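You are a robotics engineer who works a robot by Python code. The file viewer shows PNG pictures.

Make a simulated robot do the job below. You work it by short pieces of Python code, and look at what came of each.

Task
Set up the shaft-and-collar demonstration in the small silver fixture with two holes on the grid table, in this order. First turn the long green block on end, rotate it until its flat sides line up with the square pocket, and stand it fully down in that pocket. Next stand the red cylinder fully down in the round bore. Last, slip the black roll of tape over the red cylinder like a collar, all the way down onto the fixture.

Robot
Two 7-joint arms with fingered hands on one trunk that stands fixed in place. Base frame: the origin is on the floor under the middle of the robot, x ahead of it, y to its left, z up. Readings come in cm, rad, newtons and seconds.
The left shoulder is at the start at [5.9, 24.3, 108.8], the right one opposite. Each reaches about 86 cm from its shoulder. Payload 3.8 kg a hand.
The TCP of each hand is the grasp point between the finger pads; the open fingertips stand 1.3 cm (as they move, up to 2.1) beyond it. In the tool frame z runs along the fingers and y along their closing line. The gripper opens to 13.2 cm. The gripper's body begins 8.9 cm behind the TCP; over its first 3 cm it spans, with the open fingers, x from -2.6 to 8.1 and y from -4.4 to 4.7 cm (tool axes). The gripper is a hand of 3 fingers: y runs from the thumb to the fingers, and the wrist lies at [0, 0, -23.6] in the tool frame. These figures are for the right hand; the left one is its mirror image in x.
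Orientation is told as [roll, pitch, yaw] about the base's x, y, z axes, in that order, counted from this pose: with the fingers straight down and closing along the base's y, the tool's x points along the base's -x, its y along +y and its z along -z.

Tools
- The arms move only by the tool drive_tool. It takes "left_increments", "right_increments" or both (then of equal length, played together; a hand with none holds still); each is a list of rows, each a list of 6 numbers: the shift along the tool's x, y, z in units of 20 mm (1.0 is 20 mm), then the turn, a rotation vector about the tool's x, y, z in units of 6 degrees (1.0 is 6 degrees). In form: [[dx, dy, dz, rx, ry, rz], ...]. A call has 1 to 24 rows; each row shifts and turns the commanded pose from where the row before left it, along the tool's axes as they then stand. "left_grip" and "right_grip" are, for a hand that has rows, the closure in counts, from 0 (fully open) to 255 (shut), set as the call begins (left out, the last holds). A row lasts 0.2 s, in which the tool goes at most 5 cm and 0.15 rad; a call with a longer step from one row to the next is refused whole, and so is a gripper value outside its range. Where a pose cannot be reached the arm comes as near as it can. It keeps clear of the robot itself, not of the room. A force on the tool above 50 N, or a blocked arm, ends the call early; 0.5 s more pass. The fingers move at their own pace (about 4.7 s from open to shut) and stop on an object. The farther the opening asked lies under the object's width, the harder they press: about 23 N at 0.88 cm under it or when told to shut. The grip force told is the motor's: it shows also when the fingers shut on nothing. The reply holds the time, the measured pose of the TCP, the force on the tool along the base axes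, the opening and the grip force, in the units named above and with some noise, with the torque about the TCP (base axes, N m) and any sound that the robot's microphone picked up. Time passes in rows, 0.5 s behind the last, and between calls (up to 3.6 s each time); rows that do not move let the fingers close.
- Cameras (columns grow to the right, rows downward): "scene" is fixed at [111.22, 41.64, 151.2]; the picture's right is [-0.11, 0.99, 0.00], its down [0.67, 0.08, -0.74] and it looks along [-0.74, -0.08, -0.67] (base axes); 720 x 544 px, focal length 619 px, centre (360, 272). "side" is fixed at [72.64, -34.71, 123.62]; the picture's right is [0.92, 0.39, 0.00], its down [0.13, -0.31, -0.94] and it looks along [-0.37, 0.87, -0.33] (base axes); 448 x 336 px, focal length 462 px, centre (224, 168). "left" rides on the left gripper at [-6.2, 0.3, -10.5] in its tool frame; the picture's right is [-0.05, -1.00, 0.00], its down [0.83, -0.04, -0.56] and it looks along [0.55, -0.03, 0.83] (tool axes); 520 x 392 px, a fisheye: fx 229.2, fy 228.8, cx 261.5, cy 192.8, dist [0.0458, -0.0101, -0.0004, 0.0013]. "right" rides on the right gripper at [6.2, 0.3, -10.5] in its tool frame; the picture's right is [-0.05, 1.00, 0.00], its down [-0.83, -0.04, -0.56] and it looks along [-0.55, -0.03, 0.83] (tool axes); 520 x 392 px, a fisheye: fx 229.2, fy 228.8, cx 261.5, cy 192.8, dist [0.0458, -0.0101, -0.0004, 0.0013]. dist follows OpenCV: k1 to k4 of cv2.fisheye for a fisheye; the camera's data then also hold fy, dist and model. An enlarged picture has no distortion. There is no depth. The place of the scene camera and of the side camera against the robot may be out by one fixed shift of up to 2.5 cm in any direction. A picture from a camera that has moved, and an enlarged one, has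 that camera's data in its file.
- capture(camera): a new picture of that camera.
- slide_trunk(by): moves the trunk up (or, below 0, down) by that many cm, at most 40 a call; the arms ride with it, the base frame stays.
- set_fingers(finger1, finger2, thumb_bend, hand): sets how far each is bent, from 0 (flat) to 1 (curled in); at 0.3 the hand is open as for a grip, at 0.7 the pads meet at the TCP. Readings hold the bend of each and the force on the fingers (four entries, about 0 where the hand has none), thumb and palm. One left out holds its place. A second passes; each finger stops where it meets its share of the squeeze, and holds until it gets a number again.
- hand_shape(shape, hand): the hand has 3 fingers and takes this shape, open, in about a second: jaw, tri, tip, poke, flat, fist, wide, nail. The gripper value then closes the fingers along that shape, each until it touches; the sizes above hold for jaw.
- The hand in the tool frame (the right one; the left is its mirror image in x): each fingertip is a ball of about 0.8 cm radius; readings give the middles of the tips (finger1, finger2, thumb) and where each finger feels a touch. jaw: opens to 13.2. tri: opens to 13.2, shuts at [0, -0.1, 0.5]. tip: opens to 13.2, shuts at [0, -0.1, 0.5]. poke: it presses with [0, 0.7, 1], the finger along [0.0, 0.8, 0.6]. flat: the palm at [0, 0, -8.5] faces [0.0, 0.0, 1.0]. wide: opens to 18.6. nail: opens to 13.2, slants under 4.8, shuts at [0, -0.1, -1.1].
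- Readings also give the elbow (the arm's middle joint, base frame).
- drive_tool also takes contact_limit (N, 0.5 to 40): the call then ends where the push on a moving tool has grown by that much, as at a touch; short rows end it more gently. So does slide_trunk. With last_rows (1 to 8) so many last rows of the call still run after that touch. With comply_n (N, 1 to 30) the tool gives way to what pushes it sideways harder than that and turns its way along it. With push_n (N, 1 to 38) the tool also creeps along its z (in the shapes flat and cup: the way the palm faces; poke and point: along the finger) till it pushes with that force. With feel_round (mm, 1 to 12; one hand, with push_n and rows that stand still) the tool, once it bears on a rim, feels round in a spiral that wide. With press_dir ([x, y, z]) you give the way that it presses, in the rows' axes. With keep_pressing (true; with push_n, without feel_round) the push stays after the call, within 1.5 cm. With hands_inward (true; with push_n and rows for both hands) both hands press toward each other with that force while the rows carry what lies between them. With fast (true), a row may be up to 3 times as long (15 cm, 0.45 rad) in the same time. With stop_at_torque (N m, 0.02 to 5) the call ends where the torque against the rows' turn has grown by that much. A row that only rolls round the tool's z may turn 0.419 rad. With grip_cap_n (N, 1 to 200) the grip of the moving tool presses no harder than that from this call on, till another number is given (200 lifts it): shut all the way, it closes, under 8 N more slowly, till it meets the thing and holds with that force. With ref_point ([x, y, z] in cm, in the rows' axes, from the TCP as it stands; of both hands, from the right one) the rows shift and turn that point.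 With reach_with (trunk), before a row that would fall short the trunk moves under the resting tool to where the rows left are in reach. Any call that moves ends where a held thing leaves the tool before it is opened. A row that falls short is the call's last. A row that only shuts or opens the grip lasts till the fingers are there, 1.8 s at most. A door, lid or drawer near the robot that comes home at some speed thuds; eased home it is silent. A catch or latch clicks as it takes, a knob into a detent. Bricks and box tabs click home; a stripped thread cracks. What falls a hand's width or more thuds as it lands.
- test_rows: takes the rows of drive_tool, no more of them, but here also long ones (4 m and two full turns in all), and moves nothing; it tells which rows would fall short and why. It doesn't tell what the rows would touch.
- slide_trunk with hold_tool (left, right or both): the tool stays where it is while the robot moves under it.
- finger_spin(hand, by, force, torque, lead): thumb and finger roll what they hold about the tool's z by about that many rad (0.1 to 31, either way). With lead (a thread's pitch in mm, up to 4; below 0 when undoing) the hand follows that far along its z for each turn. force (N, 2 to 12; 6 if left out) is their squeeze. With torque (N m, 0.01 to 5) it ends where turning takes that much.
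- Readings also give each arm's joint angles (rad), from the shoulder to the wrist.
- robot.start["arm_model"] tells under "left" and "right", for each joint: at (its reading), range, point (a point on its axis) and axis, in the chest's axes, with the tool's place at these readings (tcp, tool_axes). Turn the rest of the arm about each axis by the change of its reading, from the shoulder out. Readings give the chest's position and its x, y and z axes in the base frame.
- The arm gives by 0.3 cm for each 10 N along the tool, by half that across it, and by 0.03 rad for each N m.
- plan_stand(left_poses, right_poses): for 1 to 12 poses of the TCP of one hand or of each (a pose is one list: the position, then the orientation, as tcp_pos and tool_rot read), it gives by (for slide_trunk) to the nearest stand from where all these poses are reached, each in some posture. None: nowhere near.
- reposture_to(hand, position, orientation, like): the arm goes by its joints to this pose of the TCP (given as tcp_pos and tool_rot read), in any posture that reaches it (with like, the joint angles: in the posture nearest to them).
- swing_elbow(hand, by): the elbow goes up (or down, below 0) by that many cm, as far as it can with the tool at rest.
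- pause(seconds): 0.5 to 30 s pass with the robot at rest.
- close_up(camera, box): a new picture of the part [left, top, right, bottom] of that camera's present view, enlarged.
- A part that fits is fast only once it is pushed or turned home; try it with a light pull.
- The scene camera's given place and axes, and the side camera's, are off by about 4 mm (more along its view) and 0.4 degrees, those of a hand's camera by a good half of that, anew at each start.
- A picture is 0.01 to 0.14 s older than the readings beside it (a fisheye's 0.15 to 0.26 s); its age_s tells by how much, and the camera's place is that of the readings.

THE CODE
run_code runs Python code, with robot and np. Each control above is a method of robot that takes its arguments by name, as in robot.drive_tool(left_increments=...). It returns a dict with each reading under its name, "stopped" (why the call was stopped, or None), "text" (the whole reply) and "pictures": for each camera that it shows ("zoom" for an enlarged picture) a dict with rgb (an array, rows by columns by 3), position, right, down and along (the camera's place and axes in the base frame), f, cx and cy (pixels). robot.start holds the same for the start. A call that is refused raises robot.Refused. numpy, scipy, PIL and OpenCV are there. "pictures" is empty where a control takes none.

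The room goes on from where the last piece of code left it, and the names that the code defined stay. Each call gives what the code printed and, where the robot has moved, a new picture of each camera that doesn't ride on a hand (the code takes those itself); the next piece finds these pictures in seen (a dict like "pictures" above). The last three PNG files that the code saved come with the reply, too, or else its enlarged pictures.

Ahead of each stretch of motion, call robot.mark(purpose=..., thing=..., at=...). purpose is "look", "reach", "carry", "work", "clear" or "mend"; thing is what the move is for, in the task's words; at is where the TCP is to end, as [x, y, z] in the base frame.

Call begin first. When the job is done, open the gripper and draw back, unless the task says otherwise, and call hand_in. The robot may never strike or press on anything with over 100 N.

Request:
begin()

```text
The code runs in /workdir/runs/start0.
time_s: 0.0
left_tcp_pos: [35.13, 39.48, 110.0]
left_tool_rot: [0.0, 0.0, 0.001]
left_force: [-1.2, -0.6, 0.1]
left_wrist_torque: [0.02, 0.01, -0.01]
left_opening: 13.19
left_finger_force: 0.1
left_shape: jaw
left_bend: [0.3, 0.3, 0.3]
left_finger forces: [0.0, 0.0, 0.0, 0.0, 0.0, 0.0]
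left_fingertips: [[-1.2, 7.35, 0.51], [1.16, 7.49, 0.48], [0.05, -7.5, 0.43]]
left_joint angles: [0.351, 1.922, 0.663, 1.887, -1.045, 1.97, -0.92]
left_elbow: [11.99, 53.84, 120.92]
right_tcp_pos: [37.33, 0.91, 109.13]
right_tool_rot: [-0.001, 0.0, -0.001]
right_force: [0.2, 0.2, 0.3]
right_wrist_torque: [0.0, 0.0, 0.01]
right_opening: 13.21
right_finger_force: 0.0
right_shape: jaw
right_bend: [0.3, 0.3, 0.3]
right_finger forces: [0.0, 0.1, 0.0, 0.0, 0.1, 0.1]
right_fingertips: [[1.25, 7.38, 0.48], [-1.15, 7.37, 0.49], [0.0, -7.47, 0.41]]
right_joint angles: [2.143, 0.623, -0.838, 1.78, 1.911, -2.011, 0.185]
right_elbow: [39.29, -25.55, 118.99]
trunk travel left (down, up): [-39.8, 8.4]
chest position: [3.51, -0.04, 109.81]
chest axes: [[0.9126, -0.0002, -0.4088], [0.0002, 1.0, 0.0], [0.4088, -0.0001, 0.9126]]
at 0 s; pictures: scene, side
```

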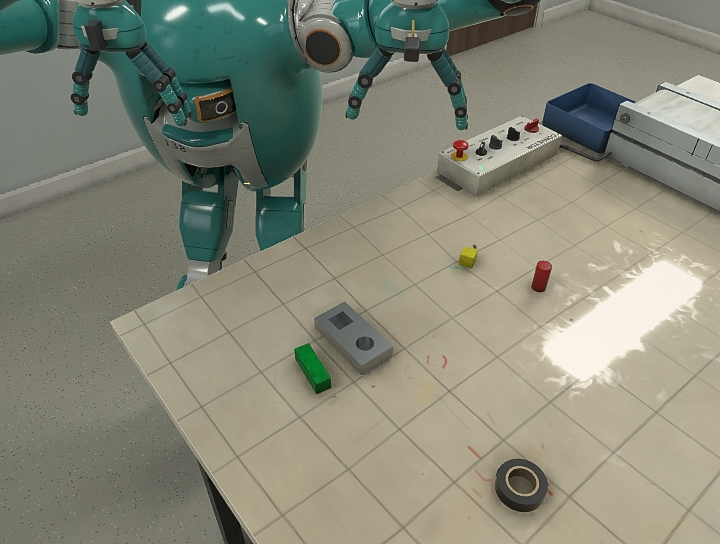

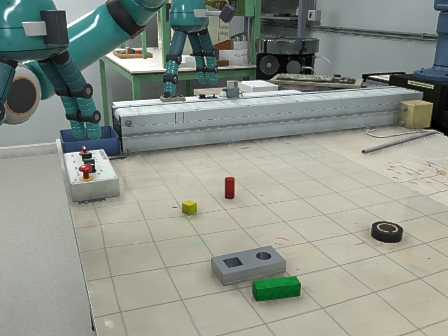

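```python
import numpy as np, cv2
from PIL import Image
S=robot.start
print(S.keys())
for k,p in S['pictures'].items():
    print(k,{a:b for a,b in p.items() if a!='rgb'})
print(S['arm_model'])
z1=robot.close_up(camera='scene',box=[280,290,410,400])
z2=robot.close_up(camera='side',box=[200,230,310,312])
for z in (z1,z2):
    print({a:(b if a!='rgb' else b.shape) for a,b in z['pictures']['zoom'].items()})
```

```text
dict_keys(['stopped', 'text', 'time_s', 'left_tcp_pos', 'left_tool_rot', 'left_force', 'left_wrist_torque', 'left_opening', 'left_finger_force', 'left_shape', 'left_bend', 'left_finger forces', 'left_fingertips', 'left_joint angles', 'left_elbow', 'right_tcp_pos', 'right_tool_rot', 'right_force', 'right_wrist_torque', 'right_opening', 'right_finger_force', 'right_shape', 'right_bend', 'right_finger forces', 'right_fingertips', 'right_joint angles', 'right_elbow', 'trunk travel left (down, up)', 'chest position', 'chest axes', 'pictures', 'arm_model'])
scene {'position': array([111.22,  41.64, 151.2 ]), 'right': array([-0.1135,  0.9935,  0.    ]), 'down': array([ 0.6671,  0.0762, -0.741 ]), 'along': array([-0.7362, -0.0841, -0.6715]), 'f': 619.0, 'cx': 360.0, 'cy': 272.0, 'age_s': 0.044}
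right {'position': array([ 30.87,   1.23, 119.43]), 'right': array([5.280e-02, 9.986e-01, 4.000e-04]), 'down': array([ 0.8311, -0.0442,  0.5543]), 'along': array([ 0.5535, -0.029 , -0.8323]), 'f': 229.2, 'cx': 261.5, 'cy': 192.8, 'fy': 228.8, 'dist': array([ 0.0458, -0.0101, -0.0004,  0.0013]), 'model': 'fisheye', 'age_s': 0.235}
left {'position': array([ 41.47,  39.71, 120.34]), 'right': array([ 4.990e-02, -9.988e-01,  6.000e-04]), 'down': array([-0.8313, -0.0412,  0.5544]), 'along': array([-0.5536, -0.0281, -0.8322]), 'f': 229.2, 'cx': 261.5, 'cy': 192.8, 'fy': 228.8, 'dist': array([ 0.0458, -0.0101, -0.0004,  0.0013]), 'model': 'fisheye', 'age_s': 0.216}
side {'position': array([ 72.64, -34.71, 123.62]), 'right': array([0.9188, 0.3947, 0.    ]), 'down': array([ 0.1315, -0.3062, -0.9428]), 'along': array([-0.3722,  0.8663, -0.3332]), 'f': 461.6, 'cx': 224.0, 'cy': 168.0, 'age_s': 0.055}
{'left': {'at': [0.34994, 1.92213, 0.66305, 1.88635, -1.04458, 1.971, -0.91961], 'range': [[-1.15192, 2.96706], [-0.40143, 2.56563], [-2.56563, 2.56563], [0.03491, 2.51327], [-2.86234, 2.86234], [-2.00713, 2.00713], [-3.00197, 3.00197]], 'point': [[2.0, 17.39, 0.0], [2.7, 24.25, 0.12], [2.53, 33.34, 3.42], [3.7, 53.72, 13.48], [8.98, 50.79, 21.42], [19.28, 39.49, 34.67], [21.53, 39.49, 29.66]], 'axis': [[0.0, -0.9553, -0.2955], [0.9394, -0.1013, 0.3276], [0.0176, -0.9398, -0.3411], [0.8481, 0.1947, -0.4928], [-0.5089, 0.5585, -0.6551], [0.5536, 0.7951, 0.2477], [-0.4088, 0.0003, 0.9126]], 'slides': [False, False, False, False, False, False, False], 'tcp': [28.94, 39.48, 13.11], 'tool_axes': [[-0.9126, 0.0005, -0.4088], [0.0006, 1.0, -0.0001], [0.4088, -0.0003, -0.9126]]}, 'right': {'at': [2.14326, 0.62308, -0.83793, 1.78006, 1.91148, -2.0101, 0.1857], 'range': [[-1.15192, 2.96706], [-0.40143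, 2.56563], [-2.56563, 2.56563], [0.03491, 2.51327], [-2.86234, 2.86234], [-2.00713, 2.00713], [-3.00197, 3.00197]], 'point': [[2.0, -17.39, 0.0], [3.71, -23.36, 3.0], [11.42, -24.83, 8.66], [28.93, -25.65, 23.18], [28.03, -17.08, 28.2], [21.43, 0.92, 34.67], [23.68, 0.92, 29.65]], 'axis': [[0.0, -0.9553, 0.2955], [0.5417, -0.2484, -0.803], [0.7971, -0.1515, 0.5846], [-0.5811, -0.4555, 0.6744], [-0.3261, 0.8896, 0.3198], [0.8969, 0.1843, 0.4019], [0.4089, 0.0, -0.9126]], 'slides': [False, False, False, False, False, False, False], 'tcp': [31.09, 0.92, 13.1], 'tool_axes': [[-0.9126, 0.0003, -0.4089], [0.0003, 1.0, 0.0001], [0.4089, 0.0, -0.9126]]}}
{'position': array([111.22,  41.64, 151.2 ]), 'right': array([-0.1135,  0.9935,  0.    ]), 'down': array([ 0.6671,  0.0762, -0.741 ]), 'along': array([-0.7362, -0.0841, -0.6715]), 'f': 3061.4, 'cx': 434.2, 'cy': -89.0, 'age_s': 0.044, 'rgb': (544, 720, 3)}
{'position': array([ 72.64, -34.71, 123.62]), 'right': array([0.9188, 0.3947, 0.    ]), 'down': array([ 0.1315, -0.3062, -0.9428]), 'along': array([-0.3722,  0.8663, -0.3332]), 'f': 1879.9, 'cx': 97.7, 'cy': -251.5, 'age_s': 0.055, 'rgb': (336, 448, 3)}
at 0 s; pictures: 002_zoom.png, 003_zoom.png
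```

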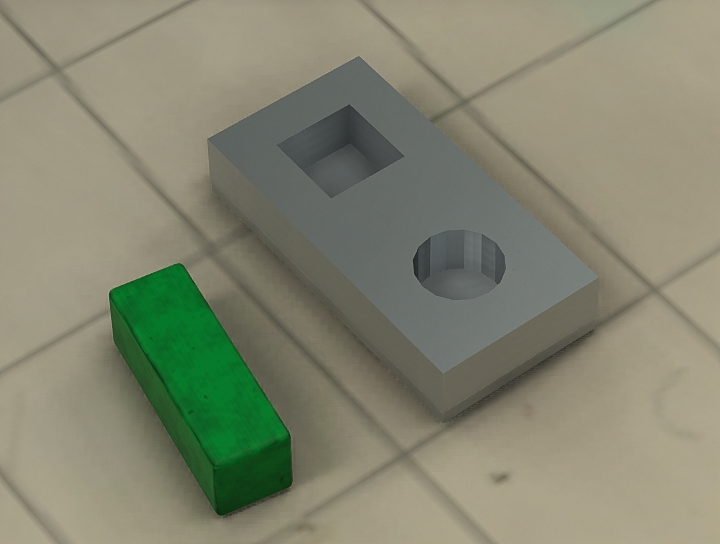

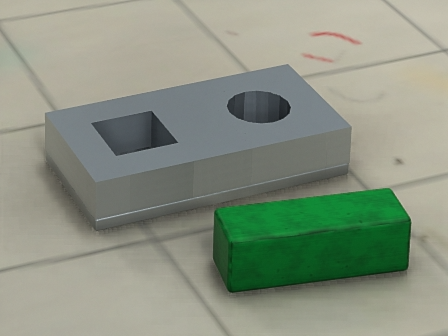

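```python
Z={'fs':z1['pictures']['zoom'],'fd':z2['pictures']['zoom']}
def cu(cam,box):
    return robot.close_up(camera=cam,box=box)['pictures']['zoom']
Z['cs']=cu('scene',[480,232,600,322])
Z['cd']=cu('side',[190,158,270,218])
Z['ts']=cu('scene',[462,440,582,530])
Z['td']=cu('side',[348,202,428,262])
def save(name,*ims):
    h=max(i.shape[0] for i in ims)
    o=np.hstack([np.pad(i,((0,h-i.shape[0]),(0,0),(0,0))) for i in ims])
    Image.fromarray(o.astype(np.uint8)).save(name)
save('a.png',Z['cs']['rgb'],Z['cd']['rgb'])
save('b.png',Z['ts']['rgb'],Z['td']['rgb'])
save('c.png',S['pictures']['left']['rgb'],S['pictures']['right']['rgb'])
```

```text
at 0 s; pictures: a.png, b.png, c.png
```

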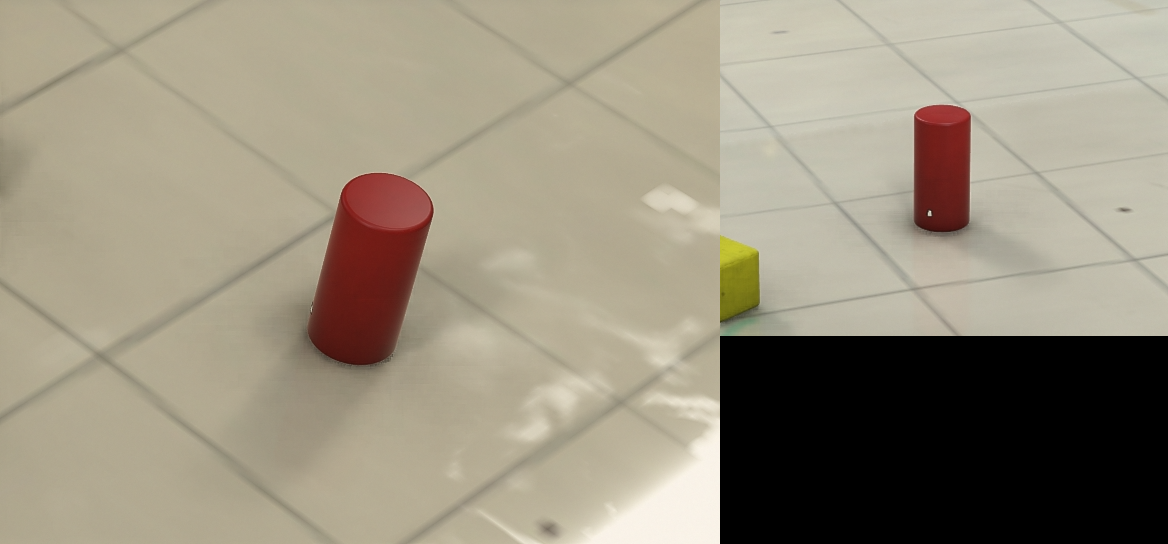

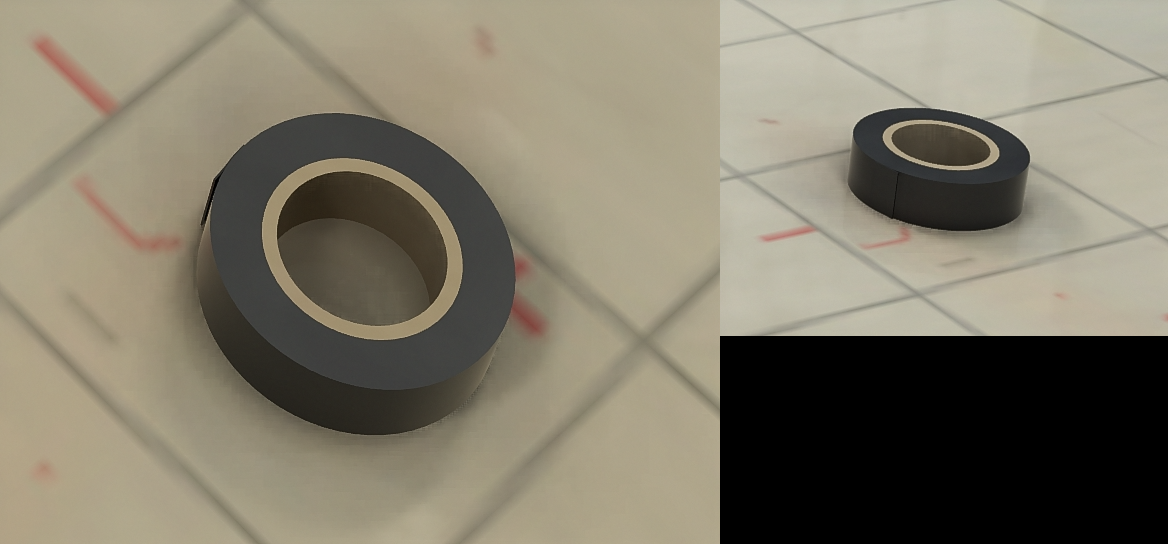

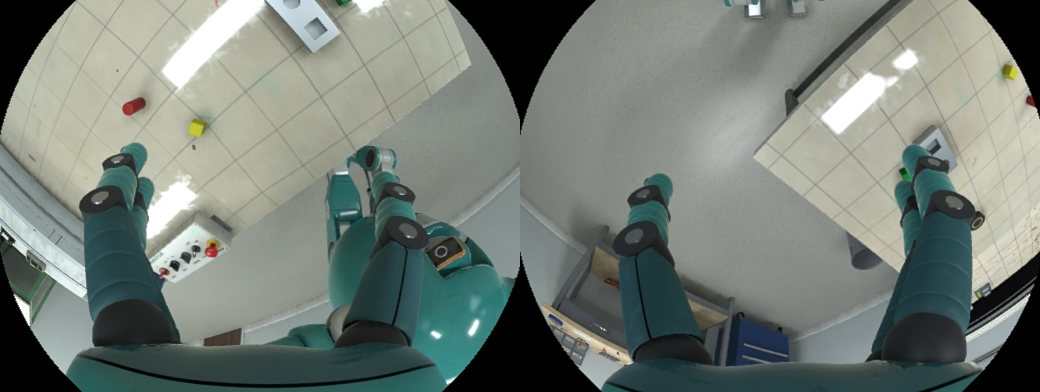

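```python
def ray(p,u,v):
    if p.get('model')=='fisheye':
        K=np.array([[p['f'],0,p['cx']],[0,p['fy'],p['cy']],[0,0,1.]])
        x,y=cv2.fisheye.undistortPoints(np.array([[[u,v]]],float),K,np.array(p['dist'],float))[0,0]
    else:
        x=(u-p['cx'])/p['f']; y=(v-p['cy'])/p.get('fy',p['f'])
    d=x*np.array(p['right'])+y*np.array(p['down'])+np.array(p['along'])
    return np.array(p['position'],float), d/np.linalg.norm(d)
def proj(p,X):
    X=np.atleast_2d(np.array(X,float))-p['position']
    c=np.stack([X@p['right'],X@p['down'],X@p['along']],1)
    if p.get('model')=='fisheye':
        r=np.hypot(c[:,0],c[:,1]); th=np.arctan2(r,c[:,2]); k=p['dist']
        td=th*(1+k[0]*th**2+k[1]*th**4+k[2]*th**6+k[3]*th**8)
        return np.stack([p['cx']+p['f']*td*c[:,0]/r,p['cy']+p['fy']*td*c[:,1]/r],1)
    return np.stack([p['cx']+p['f']*c[:,0]/c[:,2],p['cy']+p.get('fy',p['f'])*c[:,1]/c[:,2]],1)
def tri(*obs):
    A=np.zeros((3,3));b=np.zeros(3);R=[ray(*o) for o in obs]
    for o,d in R:
        M=np.eye(3)-np.outer(d,d);A+=M;b+=M@o
    X=np.linalg.solve(A,b)
    return X,[np.linalg.norm(np.cross(X-o,d)) for o,d in R]
def onz(p,u,v,z):
    o,d=ray(p,u,v);return o+d*(z-o[2])/d[2]
np.set_printoptions(precision=2,suppress=True)
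pairs={'fixA':((359,56),(45,112)),'fixB':((208,139),(95,182)),'fixC':((443,373),(351,126)),'fixD':((599,278),(288,64)),
'sq1':((350,104),(92,123)),'sq2':((277,146),(114,155)),'sq3':((331,198),(178,142)),'sq4':((405,155),(152,110)),'bore':((459.5,264.5),(259,106)),
'fixCb':((445,420),(349,173)),'fixBb':((211,188),(96,230)),
'g1':((181,263),(215,208)),'g2':((109,292),(230,240)),'g3':((215,467),(411,218)),'g4':((291,434),(390,187))}
for k,(a,b) in pairs.items():
    X,e=tri((Z['fs'],*a),(Z['fd'],*b));print(k,X,np.array(e))
print('cyl top',tri((Z['cs'],387,202),(Z['cd'],942.5-720,115)))
print('tape top',tri((Z['ts'],362,248),(Z['td'],941-720,144.5)))
Z['lf']=cu('left',[250,0,370,90])
Z['lc']=cu('left',[105,70,225,160])
Z['rf']=cu('right',[355,110,475,200])
for k in ('lf','lc','rf'): print(k,{a:(b if a!='rgb' else b.shape) for a,b in Z[k].items()})
```

```text
fixA [41.7  31.22 81.02] [0.13 0.13]
fixB [45.92 26.98 81.01] [0.14 0.14]
fixC [54.42 35.38 81.03] [0.12 0.12]
fixD [50.19 39.64 80.97] [0.12 0.12]
sq1 [43.93 31.22 81.03] [0.17 0.17]
sq2 [45.88 29.18 80.99] [0.09 0.09]
sq3 [47.98 31.18 81.04] [0.13 0.13]
sq4 [45.95 33.23 81.05] [0.16 0.16]
bore [50.2  35.41 81.03] [0.13 0.13]
fixCb [54.37 35.42 78.7 ] [0.19 0.19]
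fixBb [45.95 26.96 78.75] [0.17 0.17]
g1 [51.15 27.04 81.07] [0.14 0.14]
g2 [52.5 25.1 81.1] [0.1 0.1]
g3 [58.61 29.34 81.13] [0.12 0.12]
g4 [57.21 31.3  81.09] [0.15 0.15]
cyl top (array([32.07, 63.16, 83.52]), [np.float64(0.08488707817601164), np.float64(0.08488707817599865)])
tape top (array([69.75, 57.15, 80.38]), [np.float64(0.07088830047922955), np.float64(0.07088830047924673)])
lf {'position': array([ 41.47,  39.71, 120.34]), 'right': array([ 0.05, -1.  ,  0.  ]), 'down': array([-0.83, -0.04,  0.55]), 'along': array([-0.55, -0.03, -0.83]), 'f': 713.4, 'cx': 45.4, 'cy': 852.4, 'age_s': 0.216, 'rgb': (520, 520, 3)}
lc {'position': array([ 41.47,  39.71, 120.34]), 'right': array([ 0.05, -1.  ,  0.  ]), 'down': array([-0.83, -0.04,  0.55]), 'along': array([-0.55, -0.03, -0.83]), 'f': 717.1, 'cx': 635.6, 'cy': 561.6, 'age_s': 0.216, 'rgb': (520, 520, 3)}
rf {'position': array([ 30.87,   1.23, 119.43]), 'right': array([0.05, 1.  , 0.  ]), 'down': array([ 0.83, -0.04,  0.55]), 'along': array([ 0.55, -0.03, -0.83]), 'f': 565.5, 'cx': -242.7, 'cy': 395.8, 'age_s': 0.235, 'rgb': (520, 520, 3)}
at 0 s; pictures: 008_zoom.png, 009_zoom.png, 010_zoom.png
```

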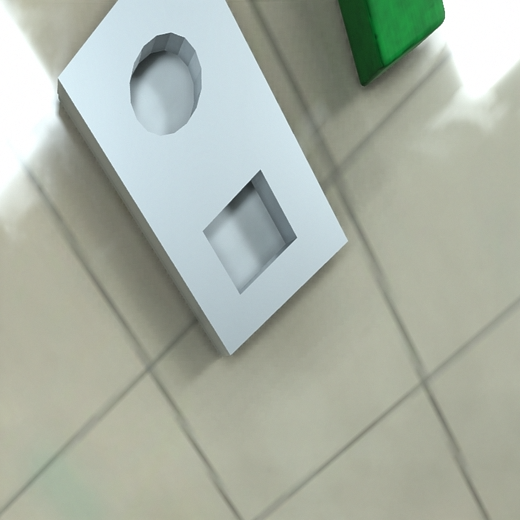

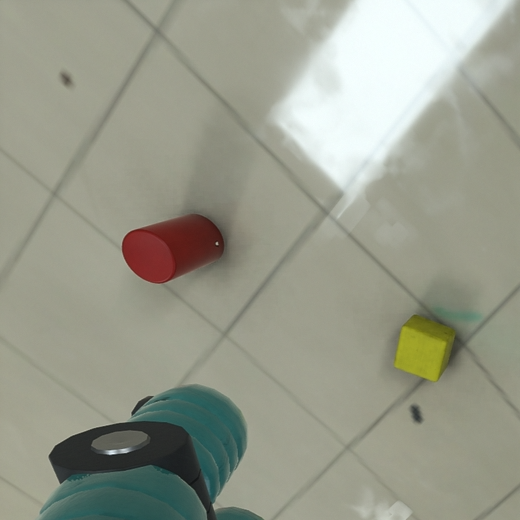

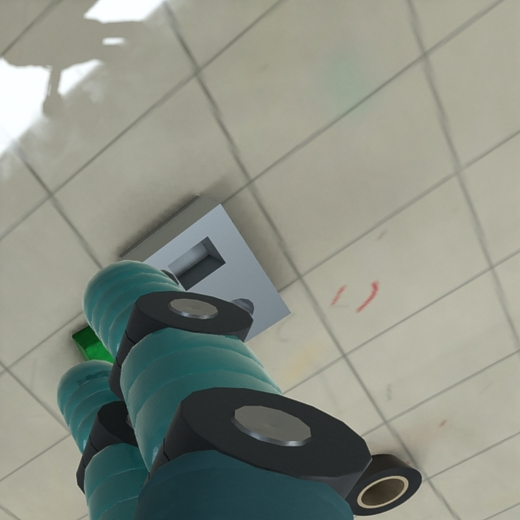

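```python
from scipy.optimize import least_squares
from scipy.spatial.transform import Rotation as Rot
P={k:tri((Z['fs'],*a),(Z['fd'],*b))[0] for k,(a,b) in pairs.items()}
P['cyl']=tri((Z['cs'],387,202),(Z['cd'],942.5-720,115))[0]
P['tape']=tri((Z['ts'],362,248),(Z['td'],941-720,144.5))[0]
obs=[('lf','fixA',(230,356)),('lf','fixB',(348,240)),('lf','fixD',(58,78)),('lf','sq1',(240,294)),('lf','sq2',(297,237)),('lf','sq3',(260,169)),('lf','sq4',(203,231)),('lc','cyl',(148,256)),('rf','fixA',(220,204)),('rf','fixD',(290,313)),('rf','sq1',(208,236)),('rf','sq4',(225,263)),('rf','tape',(383,492))]
def res(t): return np.concatenate([(proj(Z[c],P[k]+t)[0]-uv) for c,k,uv in obs])
r=least_squares(res,np.zeros(3));print(r.x,res(r.x).reshape(-1,2))
for k,a,b in [('fixA',(230,356),(220,204)),('fixD',(58,78),(290,313)),('sq1',(240,294),(208,236)),('sq4',(203,231),(225,263))]:
    X,e=tri((Z['lf'],*a),(Z['rf'],*b));print(k,X,X-P[k],e)
Z['hl']=cu('scene',[330,40,480,153])
Z['hr']=cu('scene',[60,30,210,143])
Z['hld']=cu('side',[140,20,250,102])
def R_of(rpy): return Rot.from_euler('xyz',rpy).as_matrix()@np.diag([-1,1,-1.])
ims=[]
for k,h in (('hl','left'),('hr','right'),('hld','left')):
    im=Z[k]['rgb'].copy()
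    R=R_of(S[h+'_tool_rot'])
    for t in S[h+'_fingertips']:
        X=np.array(S[h+'_tcp_pos'])+R@t
        for sh,col in ((0*r.x,(255,0,0)),(r.x,(255,255,0))):
            u=proj(Z[k],X-sh)[0]; rad=0.8*Z[k]['f']/((X-Z[k]['position'])@Z[k]['along'])
            cv2.circle(im,(int(u[0]),int(u[1])),int(rad),col,1)
    save(k+'.png',im)
```

```text
[ 0.97  0.14 -0.08] [[ 0.03  0.49]
 [ 0.87  1.23]
 [-2.51 -3.07]
 [-0.01  0.26]
 [-0.08  2.16]
 [ 1.2  -1.15]
 [-0.74 -0.67]
 [-8.23  7.73]
 [-2.08 -1.16]
 [-2.57 -0.35]
 [-2.99 -0.06]
 [-1.72 -0.24]
 [-6.05 -0.65]]
fixA [42.69 31.4  81.11] [0.99 0.18 0.09] [np.float64(0.005815852069013131), np.float64(0.005815852069013132)]
fixD [51.03 39.68 81.19] [0.83 0.04 0.23] [np.float64(0.009847424393378094), np.float64(0.00984742439337732)]
sq1 [44.87 31.41 81.14] [0.94 0.19 0.11] [np.float64(0.02862343062768681), np.float64(0.028623430627697604)]
sq4 [46.88 33.36 81.13] [0.93 0.14 0.08] [np.float64(0.005200962397779578), np.float64(0.005200962397772913)]
at 0 s; pictures: hl.png, hr.png, hld.png
```

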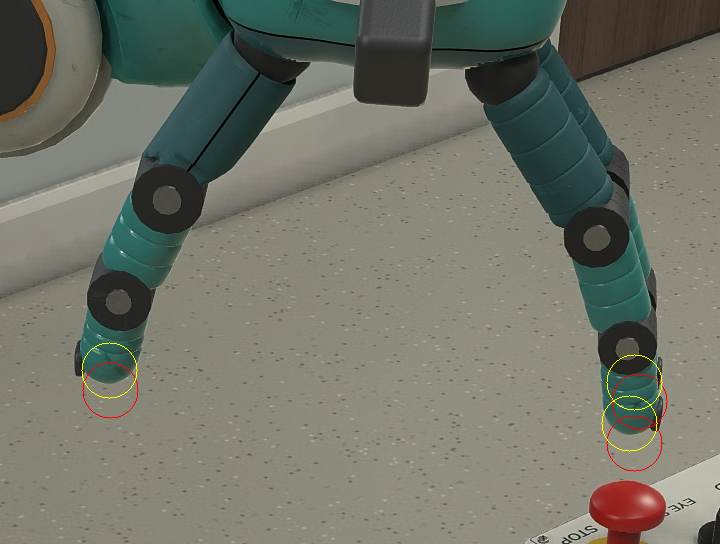

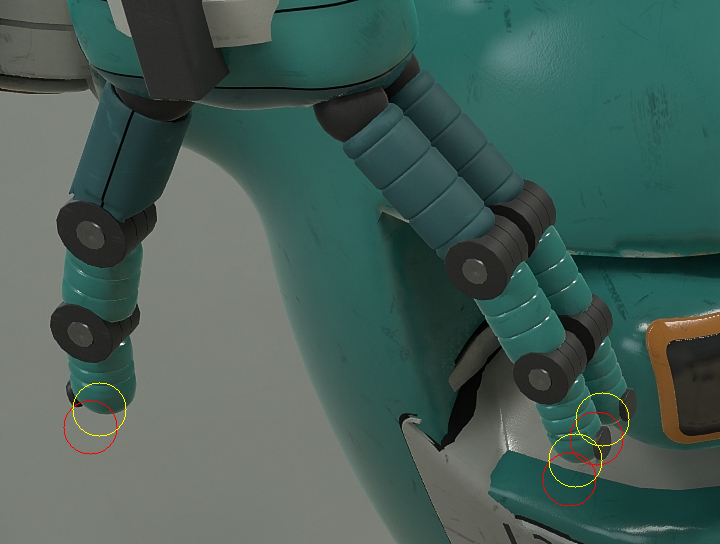

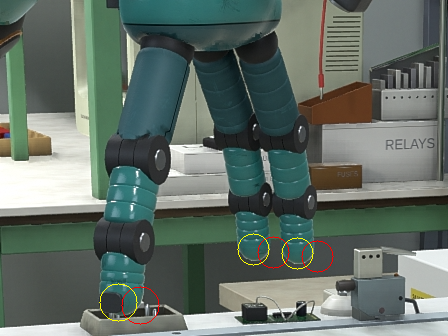

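```python
SH=np.array([0.95,0.15,0.05])
def rpy_of(R): return Rot.from_matrix(R@np.diag([-1,1,-1.])).as_euler('xyz')
def Rtool(yaw,tilt):
    # tilt>0: fingers point along the heading yaw
    return Rot.from_euler('z',yaw,degrees=True).as_matrix()@Rot.from_euler('y',-tilt,degrees=True).as_matrix()@np.diag([-1,1,-1.])
def pose(p,R): return [float(x) for x in list(p)+list(rpy_of(R))]
tests={
'gA25':pose([57.2,29.3,80.5],Rtool(35,-25)),
'gA20':pose([57.2,29.3,80.5],Rtool(35,-20)),
'iA':pose([46.5,31,84.7],Rtool(45,65)),
'iA-45':pose([46.5,31,84.7],Rtool(-45,65)),
'gB':pose([54.4,27.4,80.5],Rtool(215,-25)),
'cyl':pose([33,63.3,82.8],Rtool(45,0)),
'bore':pose([51.1,35.5,83.5],Rtool(45,0)),
'tape':pose([70.7,57.3,80],Rtool(45,0)),
'tape10':pose([70.7,57.3,80],Rtool(30,10)),
'tape20':pose([70.7,57.3,80],Rtool(30,20)),
}
for k,v in tests.items():
    r_=robot.plan_stand(left_poses=[v]);print(k,np.round(v,2),r_['text'])
print(robot.plan_stand(left_poses=[tests[k] for k in ('gA25','iA','cyl','bore','tape')])['text'])
print(robot.plan_stand(left_poses=[tests[k] for k in ('gA25','iA-45','cyl','bore','tape')])['text'])
# sizes
def circ(p,pts,z):
    X=np.array([onz(p,*q,z)[:2] for q in pts]);r_=least_squares(lambda c:np.linalg.norm(X-c[:2],axis=1)-c[2],[*X.mean(0),1]);return r_.x,r_.fun
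print('tape out',circ(Z['ts'],[(210,220),(335,113),(516,275),(390,390),(245,146),(300,362)],80.38))
print('tape in',circ(Z['ts'],[(277,232),(348,171),(448,263),(377,326)],80.38))
print('cyl',circ(Z['cs'],[(341,197),(380,173),(434,208),(395,232)],83.5))
print('bore',circ(Z['fs'],[(413,264),(460,229),(506,266),(460,300)],81.03))
```

```text
gA25 [57.2  29.3  80.5   0.    0.44  0.61] by: -10.0
gA20 [57.2  29.3  80.5   0.    0.35  0.61] by: -10.0
iA [46.5  31.   84.7  -0.   -1.13  0.79] by: 0.0
iA-45 [46.5  31.   84.7   0.   -1.13 -0.79] by: 0.0
gB [54.4  27.4  80.5   0.    0.44 -2.53] by: 0.0
cyl [33.   63.3  82.8   0.    0.    0.79] by: 0.0
bore [51.1  35.5  83.5   0.    0.    0.79] by: 0.0
tape [70.7  57.3  80.    0.    0.    0.79] by: None
tape10 [70.7  57.3  80.    0.   -0.17  0.52] by: None
tape20 [70.7  57.3  80.    0.   -0.35  0.52] by: None
by: None
by: None
tape out (array([69.65, 57.19,  3.1 ]), array([ 0.02,  0.  , -0.  ,  0.02, -0.01, -0.03]))
tape in (array([69.65, 57.18,  1.74]), array([-0.,  0., -0.,  0.]))
cyl (array([31.93, 63.2 ,  1.24]), array([ 0.01, -0.01,  0.01, -0.01]))
bore (array([50.02, 35.42,  1.41]), array([-0.01,  0.01, -0.01,  0.01]))
at 0 s; pictures: scene, side
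```

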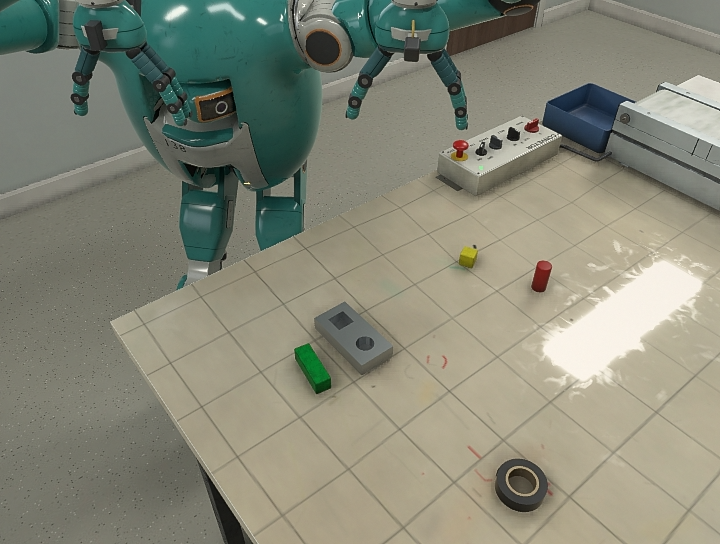

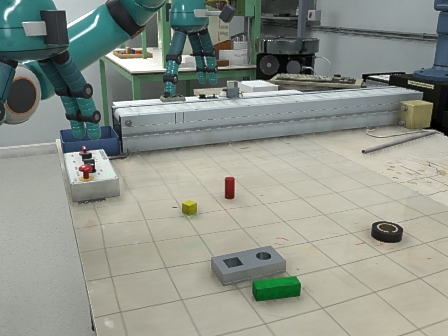

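```python
AM=S['arm_model']['left']
LO=np.array(AM['range'])[:,0];HI=np.array(AM['range'])[:,1]
def fk(q,st=None,pts=False):
    st=st or S
    C=np.array(st['chest axes']).T;c=np.array(st['chest position'])
    R=np.eye(3);t=np.zeros(3);PP=[]
    for i in range(7):
        a=np.array(AM['axis'][i]);a=a/np.linalg.norm(a);p=np.array(AM['point'][i])
        PP.append(C@(R@p+t)+c)
        Ri=Rot.from_rotvec(a*(q[i]-AM['at'][i])).as_matrix()
        t=R@(p-Ri@p)+t;R=R@Ri
    X=C@(R@np.array(AM['tcp'])+t)+c;RR=C@R@np.array(AM['tool_axes']).T
    return (X,RR,np.array(PP)) if pts else (X,RR)
q0=np.array(S['left_joint angles']);print(fk(q0,pts=True))
def ik(p,R,q,st=None,w=0.02):
    def f(x):
        X,RR=fk(x,st);return np.concatenate([X-p,30*Rot.from_matrix(RR@R.T).as_rotvec(),w*(x-q)])
    r_=least_squares(f,np.clip(q,LO+1e-3,HI-1e-3),bounds=(LO,HI));return r_.x,np.linalg.norm(r_.fun[:6])
for yaw,t in [(27,25),(27,30),(27,35),(27,40),(27,45),(27,55)]:
    p=np.array([70.6,57.3,80.]);R=Rtool(yaw,t)
    print(yaw,t,robot.plan_stand(left_poses=[pose(p,R)])['text'],ik(p,R,q0))
    for sp in (90,-90):
        R2=R@Rot.from_euler('z',sp,degrees=True).as_matrix()
        print('   spin',sp,robot.plan_stand(left_poses=[pose(p,R2)])['text'],ik(p,R2,q0))
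for k,v in tests.items():
    q,e=ik(np.array(v[:3]),R_of(v[3:]),q0);print(k,q,round(e,2),fk(q,pts=True)[2][3])
```

```text
(array([ 35.31,  39.41, 109.96]), array([[-1.,  0.,  0.],
       [ 0.,  1., -0.],
       [-0., -0., -1.]]), array([[  5.34,  17.35, 108.99],
       [  6.03,  24.21, 108.82],
       [  7.23,  33.3 , 111.9 ],
       [ 12.41,  53.68, 120.6 ],
       [ 20.46,  50.74, 125.69],
       [ 35.26,  39.42, 133.58],
       [ 35.28,  39.42, 128.09]]))
27 25 by: None (array([ 1.44,  0.95, -0.42,  0.46, -2.27,  1.14, -1.38]), np.float64(0.00030491872161017076))
   spin 90 by: None (array([ 1.45,  0.97, -0.52,  0.46, -2.19,  1.13, -2.94]), np.float64(0.000391998634934624))
   spin -90 by: None (array([ 1.43,  0.93, -0.31,  0.46, -2.37,  1.16,  0.17]), np.float64(0.00023130917090458952))
27 30 by: -10.0 (array([ 1.28,  1.  , -0.37,  0.72, -2.31,  1.12, -1.25]), np.float64(0.0001301410330261556))
   spin 90 by: -10.0 (array([ 1.3 ,  1.04, -0.5 ,  0.72, -2.21,  1.09, -2.78]), np.float64(0.00017560141202311495))
   spin -90 by: -10.0 (array([ 1.26,  0.94, -0.2 ,  0.72, -2.45,  1.17,  0.28]), np.float64(0.0001028461326513523))
27 35 by: -20.0 (array([ 1.17,  1.02, -0.32,  0.87, -2.37,  1.08, -1.15]), np.float64(8.881383557516344e-05))
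   spin 90 by: -20.0 (array([ 1.2 ,  1.08, -0.49,  0.88, -2.26,  1.03, -2.67]), np.float64(0.00012270813555828329))
   spin -90 by: -20.0 (array([ 1.15,  0.93, -0.11,  0.87, -2.53,  1.14,  0.34]), np.float64(7.864145993161422e-05))
27 40 by: -20.0 (array([ 1.08,  1.02, -0.28,  0.99, -2.44,  1.02, -1.07]), np.float64(7.066782392800581e-05))
   spin 90 by: -20.0 (array([ 1.12,  1.11, -0.48,  0.99, -2.32,  0.95, -2.56]), np.float64(9.63645581616962e-05))
   spin -90 by: -20.0 (array([ 1.06,  0.91, -0.04,  0.99, -2.61,  1.09,  0.38]), np.float64(7.285303410415387e-05))
27 45 by: -20.0 (array([ 1.  ,  1.02, -0.24,  1.08, -2.53,  0.96, -1.  ]), np.float64(6.34387832877634e-05))
   spin 90 by: -20.0 (array([ 1.05,  1.12, -0.48,  1.08, -2.41,  0.88, -2.44]), np.float64(8.042805985820091e-05))
   spin -90 by: -20.0 (array([ 0.98,  0.86,  0.05,  1.08, -2.71,  1.04,  0.4 ]), np.float64(7.435037859246175e-05))
27 55 by: -20.0 (array([ 0.87,  0.96, -0.15,  1.19, -2.76,  0.83, -0.87]), np.float64(6.789110885235571e-05))
   spin 90 by: -20.0 (array([ 0.94,  1.13, -0.48,  1.2 , -2.67,  0.75, -2.19]), np.float64(6.62271446901848e-05))
   spin -90 by: -20.0 (array([ 0.87,  0.8 ,  0.1 ,  1.19, -2.86,  0.89,  0.48]), np.float64(0.00011407180791488209))
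gA25 [-1.15  2.57  1.23  1.2  -0.82  1.29 -0.72] 7.4 [ 29.51  43.37 115.61]
gA20 [-1.15  2.57  1.25  1.24 -0.9   1.25 -0.67] 6.28 [ 29.53  43.35 115.67]
iA [-1.15  2.57  1.11  2.32 -2.59  1.82  0.95] 3.71 [ 29.43  43.55 115.34]
iA-45 [ 0.13  0.79  0.4   2.07 -1.54  0.99 -2.32] 0.0 [ 2.52 47.85 86.97]
gB [-1.15  2.57  1.31  1.83 -1.96  1.15 -2.87] 0.58 [ 29.56  43.26 115.82]
cyl [-0.17  1.42  0.61  1.57 -1.67  1.6  -0.92] 0.0 [  3.9   56.43 105.92]
bore [-0.69  2.53  0.65  1.56 -0.94  0.94 -0.39] 0.0 [ 27.05  42.93 123.27]
tape [ 1.7   0.95 -1.48  0.19 -1.29  1.3  -1.18] 7.23 [ 36.44  38.84 106.94]
tape10 [ 1.69  0.94 -1.48  0.19 -1.3   1.18 -1.44] 4.09 [ 36.42  38.78 106.55]
tape20 [ 1.67  0.93 -1.46  0.19 -1.33  1.05 -1.42] 1.05 [ 36.39  38.7  105.97]
at 0 s; pictures: scene, side
```

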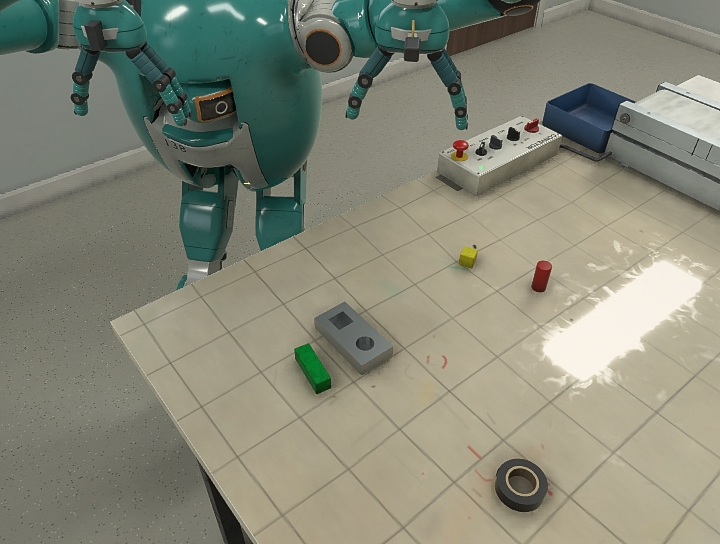

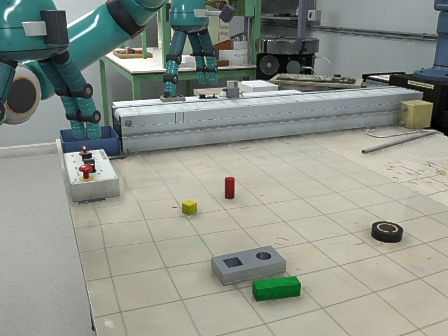

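```python
from scipy.spatial.transform import Slerp
def rows_from(p0,R0,poses):
    rows=[]
    for p,R in poses:
        d=R0.T@(np.array(p)-p0)/2.0
        rv=np.degrees(Rot.from_matrix(R0.T@R).as_rotvec())/6
        rows.append([float(x) for x in list(d)+list(rv)]);p0,R0=np.array(p,float),R
    return rows
def lin(p0,R0,p1,R1,n):
    s=Slerp([0,1],Rot.from_matrix([R0,R1]))
    return [(np.array(p0)+(np.array(p1)-p0)*k/n,s(k/n).as_matrix()) for k in range(1,n+1)]
p0=np.array(S['left_tcp_pos']);R0=R_of(S['left_tool_rot'])
def test(poses,p=None,R=None):
    r_=robot.test_rows(left_increments=rows_from(p0 if p is None else p,R0 if R is None else R,poses));return r_
A=[([58,30,90],Rtool(35,-25)),([57.2,29.3,80.5],Rtool(35,-25)),([56,29.3,88],Rtool(35,-20)),([50,30,92],Rtool(40,20)),([46.5,31,90],Rtool(45,65)),([46.5,31,84.7],Rtool(45,65))]
r_=test(A);print(r_.keys());print('A',r_['text'])
A2=A[:3]+[([50,30,92],Rtool(0,20)),([46.5,31,90],Rtool(-45,65)),([46.5,31,84.7],Rtool(-45,65))]
print('A2',test(A2)['text'])
B=[([45,33,100],Rtool(-72,-10)),([53,26.5,90],Rtool(-145,-25)),([54.4,27.4,80.5],Rtool(-145,-25)),([54.4,27.4,88],Rtool(-145,-25)),([50,30,92],Rtool(-95,20)),([46.5,31,90],Rtool(-45,65)),([46.5,31,84.7],Rtool(-45,65))]
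print('B',test(B)['text'])
for t in (20,22,24,26,28,30):
    print(t,test([([55,50,95],Rtool(27,t)),([70.6,57.3,84],Rtool(27,t)),([70.6,57.3,80.3],Rtool(27,t))])['text'])
```

```text
dict_keys(['stopped', 'text', 'left hand would fall short', 'left fingertips at the last pose, as now bent (base frame)', 'pictures'])
A left hand would fall short: row 1, 2, 3, 4, 5, 6 (row 1: joint 2 at its end (1 is at the shoulder); short by 8.4 cm and 0.192 rad; another posture of the arm reaches the last pose; with reach_with the robot looks for a place from which the rows are in reach)
left fingertips at the last pose, as now bent (base frame): [[42.0, 36.9, 85.5], [41.3, 36.2, 83.4], [52.1, 25.9, 84.5]]
A2 left hand would fall short: row 1, 2, 3, 4 (row 1: joint 2 at its end (1 is at the shoulder); short by 8.4 cm and 0.192 rad; another posture of the arm reaches the last pose; with reach_with the robot looks for a place from which the rows are in reach)
left fingertips at the last pose, as now bent (base frame): [[52.5, 35.5, 85.5], [51.8, 36.2, 83.4], [41.5, 25.4, 84.5]]
B left hand would fall short: row 3 (row 3: joint 1, 2 at its end (1 is at the shoulder); short by 1.9 cm and 0.0 rad; another posture of the arm reaches the last pose; with reach_with the robot looks for a place from which the rows are in reach)
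left fingertips at the last pose, as now bent (base frame): [[52.5, 35.5, 85.5], [51.8, 36.2, 83.4], [41.5, 25.4, 84.5]]
20 left hand would fall short: row 2, 3 (row 2: joint 1, 2 at its end (1 is at the shoulder); short by 7.3 cm and 0.0 rad; the last pose is in reach with the trunk moved by -5.0 cm; with reach_with the robot looks for a place from which the rows are in reach)
left fingertips at the last pose, as now bent (base frame): [[68.5, 64.4, 80.2], [66.5, 63.4, 79.4], [74.2, 50.6, 79.9]]
22 left hand would fall short: row 3 (row 3: the arm is stretched; short by 3.5 cm and 0.0 rad; the last pose is in reach with the trunk moved by -5.0 cm; with reach_with the robot looks for a place from which the rows are in reach)
left fingertips at the last pose, as now bent (base frame): [[68.5, 64.4, 80.2], [66.5, 63.4, 79.3], [74.2, 50.6, 79.9]]
24 left hand would fall short: row 2, 3 (row 2: joint 1, 2 at its end (1 is at the shoulder); short by 5.9 cm and 0.0 rad; another posture of the arm reaches the last pose; with reach_with the robot looks for a place from which the rows are in reach)
left fingertips at the last pose, as now bent (base frame): [[68.5, 64.4, 80.3], [66.6, 63.4, 79.3], [74.2, 50.6, 79.9]]
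26 every row is in reach
left fingertips at the last pose, as now bent (base frame): [[68.5, 64.4, 80.3], [66.6, 63.5, 79.3], [74.3, 50.6, 79.9]]
28 every row is in reach
left fingertips at the last pose, as now bent (base frame): [[68.5, 64.4, 80.4], [66.6, 63.5, 79.2], [74.3, 50.6, 79.9]]
30 left hand would fall short: row 2, 3 (row 2: joint 1, 2 at its end (1 is at the shoulder); short by 4.0 cm and 0.0 rad; another posture of the arm reaches the last pose; with reach_with the robot looks for a place from which the rows are in reach)
left fingertips at the last pose, as now bent (base frame): [[68.5, 64.4, 80.4], [66.7, 63.5, 79.2], [74.3, 50.6, 79.9]]
at 0 s; pictures: scene, side
```

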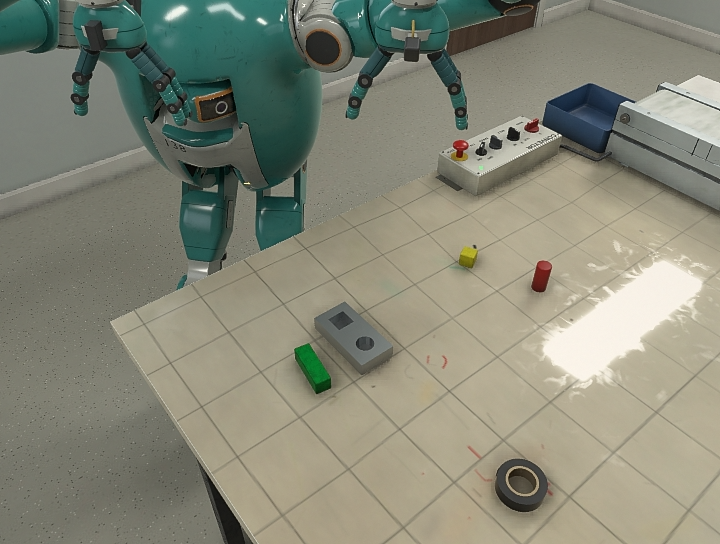

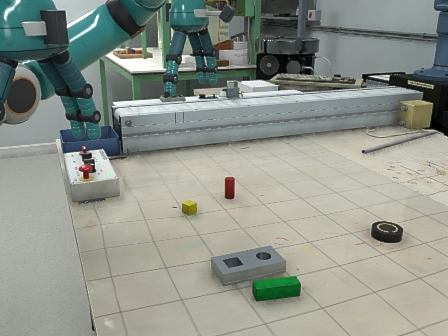

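```python
for t in (0,5,10,13,16,18):
    print(t,test([([55,50,95],Rtool(27,26)),([70.6,57.3,84],Rtool(27,26)),([70.6,57.3,80.3],Rtool(27,t))])['text'].split('\n')[0])
qn=np.array([1.2,0.9,-0.4,1.2,-1.8,1.2,-0.8])
tests['bore25']=pose([51.1,35.5,82.8],Rtool(45,25))
tests['cyl25']=pose([33,63.3,82.8],Rtool(55,25))
for k,v in tests.items():
    qq=qn.copy()
    if k=='gB':qq[6]=-2.8
    q,e=ik(np.array(v[:3]),R_of(v[3:]),qq);print(k,q,round(e,2),fk(q,pts=True)[2][[3,5]].ravel())
```

```text
0 left hand would fall short: row 3 (row 3: the arm is stretched; short by 3.2 cm and 0.401 rad; no clear posture reaches the last pose from here; with reach_with the robot looks for a place from which the rows are in reach)
5 left hand would fall short: row 3 (row 3: the arm is stretched; short by 3.1 cm and 0.297 rad; no clear posture reaches the last pose from here; with reach_with the robot looks for a place from which the rows are in reach)
10 left hand would fall short: row 3 (row 3: the arm is stretched; short by 2.8 cm and 0.209 rad; no clear posture reaches the last pose from here; it does with the tool turned by [0.244, -0.471, 0.0] rad about the base axes; with reach_with the robot looks for a place from which the rows are in reach)
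13 left hand would fall short: row 3 (row 3: the arm is stretched; short by 2.7 cm and 0.157 rad; no clear posture reaches the last pose from here; it does with the tool turned by [0.244, -0.471, 0.0] rad about the base axes; with reach_with the robot looks for a place from which the rows are in reach)
16 left hand would fall short: row 3 (row 3: the arm is stretched; short by 2.4 cm and 0.122 rad; the last pose is in reach with the trunk moved by -15.0 cm; with reach_with the robot looks for a place from which the rows are in reach)
18 left hand would fall short: row 3 (row 3: the arm is stretched; short by 2.1 cm and 0.087 rad; the last pose is in reach with the trunk moved by -10.0 cm; with reach_with the robot looks for a place from which the rows are in reach)
gA25 [ 1.45  0.82 -0.62  0.83 -1.75  1.95 -0.7 ] 0.0 [ 35.63  37.94 101.    65.37  35.03 101.91]
gA20 [ 1.41  0.87 -0.62  0.99 -1.75  1.9  -0.61] 0.0 [ 34.54  39.65 100.6   63.81  33.94 102.7 ]
iA [ 1.95  1.01 -2.08  2.36 -2.53  2.01  1.16] 0.0 [ 36.43  39.01 112.93  31.35  15.87  94.69]
iA-45 [ 0.17  0.7   0.45  2.08 -1.6   1.1  -2.32] 0.0 [ 3.13 45.75 84.82 31.36 46.14 94.69]
gB [ 1.37  1.17 -1.02  1.97 -2.2   1.58 -3.  ] 0.0 [ 29.95  46.68 103.92  46.22  21.67 101.91]
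cyl [ 0.94  2.1  -1.21  1.62 -1.02  0.96 -1.08] 0.0 [  9.53  53.5  122.16  33.    63.3  106.42]
bore [ 1.11  1.24 -0.51  1.71 -1.78  1.75 -0.17] 0.0 [ 25.36  49.99 102.38  51.09  35.5  107.12]
tape [ 1.7   0.95 -1.48  0.19 -1.29  1.3  -1.18] 7.23 [ 36.44  38.84 106.94  62.63  52.95 103.95]
tape10 [ 1.69  0.94 -1.49  0.19 -1.29  1.17 -1.44] 4.09 [ 36.43  38.78 106.55  62.62  52.82 103.23]
tape20 [ 1.67  0.93 -1.48  0.19 -1.32  1.05 -1.42] 1.05 [ 36.39  38.7  105.97  62.56  52.65 102.15]
bore25 [ 0.98  1.19 -0.48  2.05 -2.28  1.8   0.03] 0.0 [ 23.85  49.91  99.1   44.03  28.44 104.21]
cyl25 [-0.02  0.95  0.78  2.01 -2.36  1.73 -0.74] 0.0 [ -0.12  51.69  92.71  27.27  55.12 104.21]
at 0 s; pictures: scene, side
```

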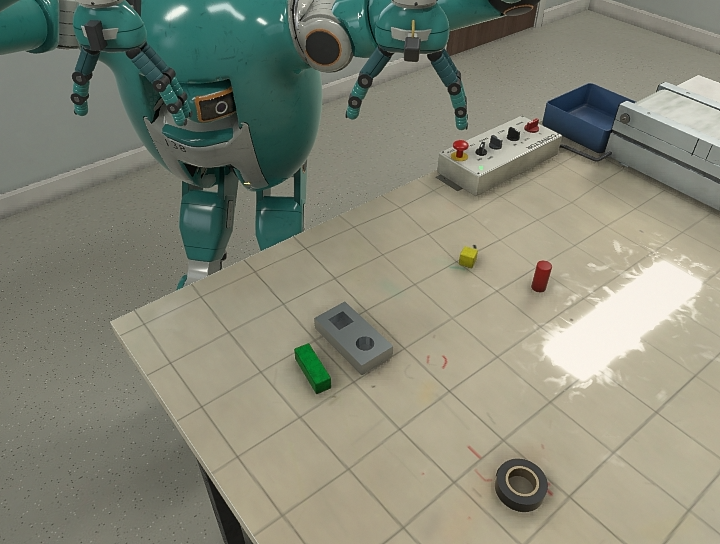

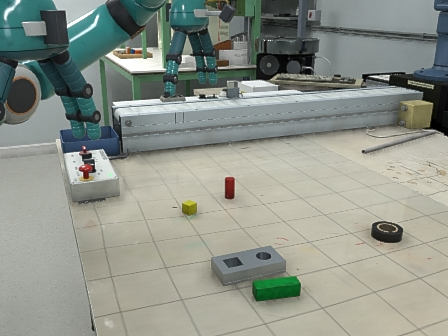

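```python
sc=S['pictures']['scene'];sd=S['pictures']['side']
for n,uv in [('corner',(111,321)),('edge',(435,177)),('edge2',(255,543)),('box1',(438,175)),('box2',(476,196)),('box3',(560,150))]:
    print(n,onz(sc,*uv,78.65)+SH)
print('estop',tri((sc,460,144),(sd,86,167))[0]+SH)
print('yellow',tri((sc,469,252),(sd,189,203))[0]+SH)
print('bin',tri((sc,546,104),(sd,61,141)))
def ike(p,R,q,ez,st=None):
    def f(x):
        X,RR,PP=fk(x,st,True);return np.concatenate([X-p,30*Rot.from_matrix(RR@R.T).as_rotvec(),0.005*(x-q),[0.02*(PP[3][2]-ez)]])
    r_=least_squares(f,np.clip(q,LO+1e-3,HI-1e-3),bounds=(LO,HI));return r_.x,np.linalg.norm(r_.fun[:6])
for n,p,R in [('pre',[58,29.9,88],Rtool(35,-20)),('g',[57.2,29.3,80.5],Rtool(35,-20)),('mid',[52,30,90],Rtool(-5,25)),('hov',[46.6,31.6,89],Rtool(-45,70)),('in',[46.6,31.6,84.7],Rtool(-45,70))]:
    for ez in (100,105,110,115):
        q,e=ike(np.array(p),R,qn,ez);print(n,q,round(e,2),fk(q,pts=True)[2][[3,5]].ravel())
```

```text
corner [48.8  -5.68 78.7 ]
edge [ 1.31 44.99 78.7 ]
edge2 [81.22 25.82 78.7 ]
box1 [ 0.48 45.6  78.7 ]
box2 [ 7.27 53.38 78.7 ]
box3 [-12.69  72.43  78.7 ]
estop [ 1.05 49.35 86.63]
yellow [27.9  51.37 80.97]
bin (array([-25.45,  69.36,  84.28]), [np.float64(0.5848965774900604), np.float64(0.5848965774900622)])
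pre [ 1.54  0.92 -0.64  0.96 -1.69  2.01 -0.6 ] 0.0 [ 35.66  39.63 104.73  64.61  34.54 110.2 ]
pre [ 1.55  0.93 -0.67  0.97 -1.67  2.   -0.6 ] 0.0 [ 35.63  39.75 105.    64.61  34.54 110.2 ]
pre [ 1.73  1.04 -1.17  0.97 -1.3   1.79 -0.61] 0.0 [ 35.4   40.93 109.99  64.61  34.54 110.2 ]
pre [ 1.98  1.07 -1.71  0.98 -0.96  1.6  -0.7 ] 0.0 [ 35.61  40.02 114.99  64.61  34.54 110.2 ]
g [ 1.39  0.85 -0.57  0.99 -1.8   1.93 -0.62] 0.0 [ 34.52  39.32 100.    63.81  33.94 102.7 ]
g [ 1.56  0.99 -1.04  1.   -1.43  1.71 -0.61] 0.0 [ 34.85  41.02 104.99  63.81  33.94 102.7 ]
g [ 1.78  1.04 -1.55  1.01 -1.09  1.52 -0.67] 0.0 [ 35.6   40.63 109.99  63.81  33.94 102.7 ]
g [ 2.04  0.98 -2.13  1.   -0.67  1.33 -0.82] 0.0 [ 36.83  37.82 114.98  63.82  33.94 102.7 ]
mid [ 0.94  1.21 -0.21  2.12 -2.02  1.67 -0.83] 0.0 [ 22.9   50.81 100.    42.05  30.87 111.41]
mid [ 1.02  1.38 -0.4   2.12 -1.93  1.49 -0.75] 0.0 [ 22.27  52.37 105.    42.05  30.87 111.41]
mid [ 1.2   1.52 -0.67  2.13 -1.86  1.33 -0.7 ] 0.0 [ 21.87  52.9  110.    42.05  30.87 111.41]
mid [ 1.57  1.62 -1.13  2.15 -1.81  1.16 -0.65] 0.0 [ 21.73  52.52 114.99  42.05  30.87 111.41]
hov [-0.1   1.25  0.31  2.08 -0.98  0.5  -2.59] 0.0 [ 2.2  55.17 99.99 30.9  47.3  97.09]
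hov [-0.19  1.42  0.26  2.07 -0.6   0.37 -2.91] 0.0 [  3.5   56.3  104.98  30.9   47.3   97.09]
hov [-0.2   1.45  0.26  2.07 -0.49  0.35 -3.  ] 0.0 [  3.86  56.43 106.01  30.9   47.3   97.09]
hov [-0.2   1.45  0.26  2.07 -0.49  0.35 -3.  ] 0.01 [  3.86  56.43 106.01  30.9   47.29  97.09]
in [-0.07  1.27  0.14  2.02 -0.79  0.42 -2.86] 0.0 [ 2.99 55.24 99.98 30.9  47.3  92.79]
in [-0.08  1.34  0.1   2.01 -0.62  0.38 -3.  ] 0.0 [  3.69  55.76 101.83  30.9   47.3   92.79]
in [-0.08  1.34  0.1   2.01 -0.62  0.37 -3.  ] 0.01 [  3.69  55.76 101.84  30.9   47.29  92.79]
in [-0.08  1.34  0.1   2.01 -0.62  0.37 -3.  ] 0.01 [  3.69  55.77 101.85  30.9   47.29  92.8 ]
at 0 s; pictures: none, as the robot has not moved
```

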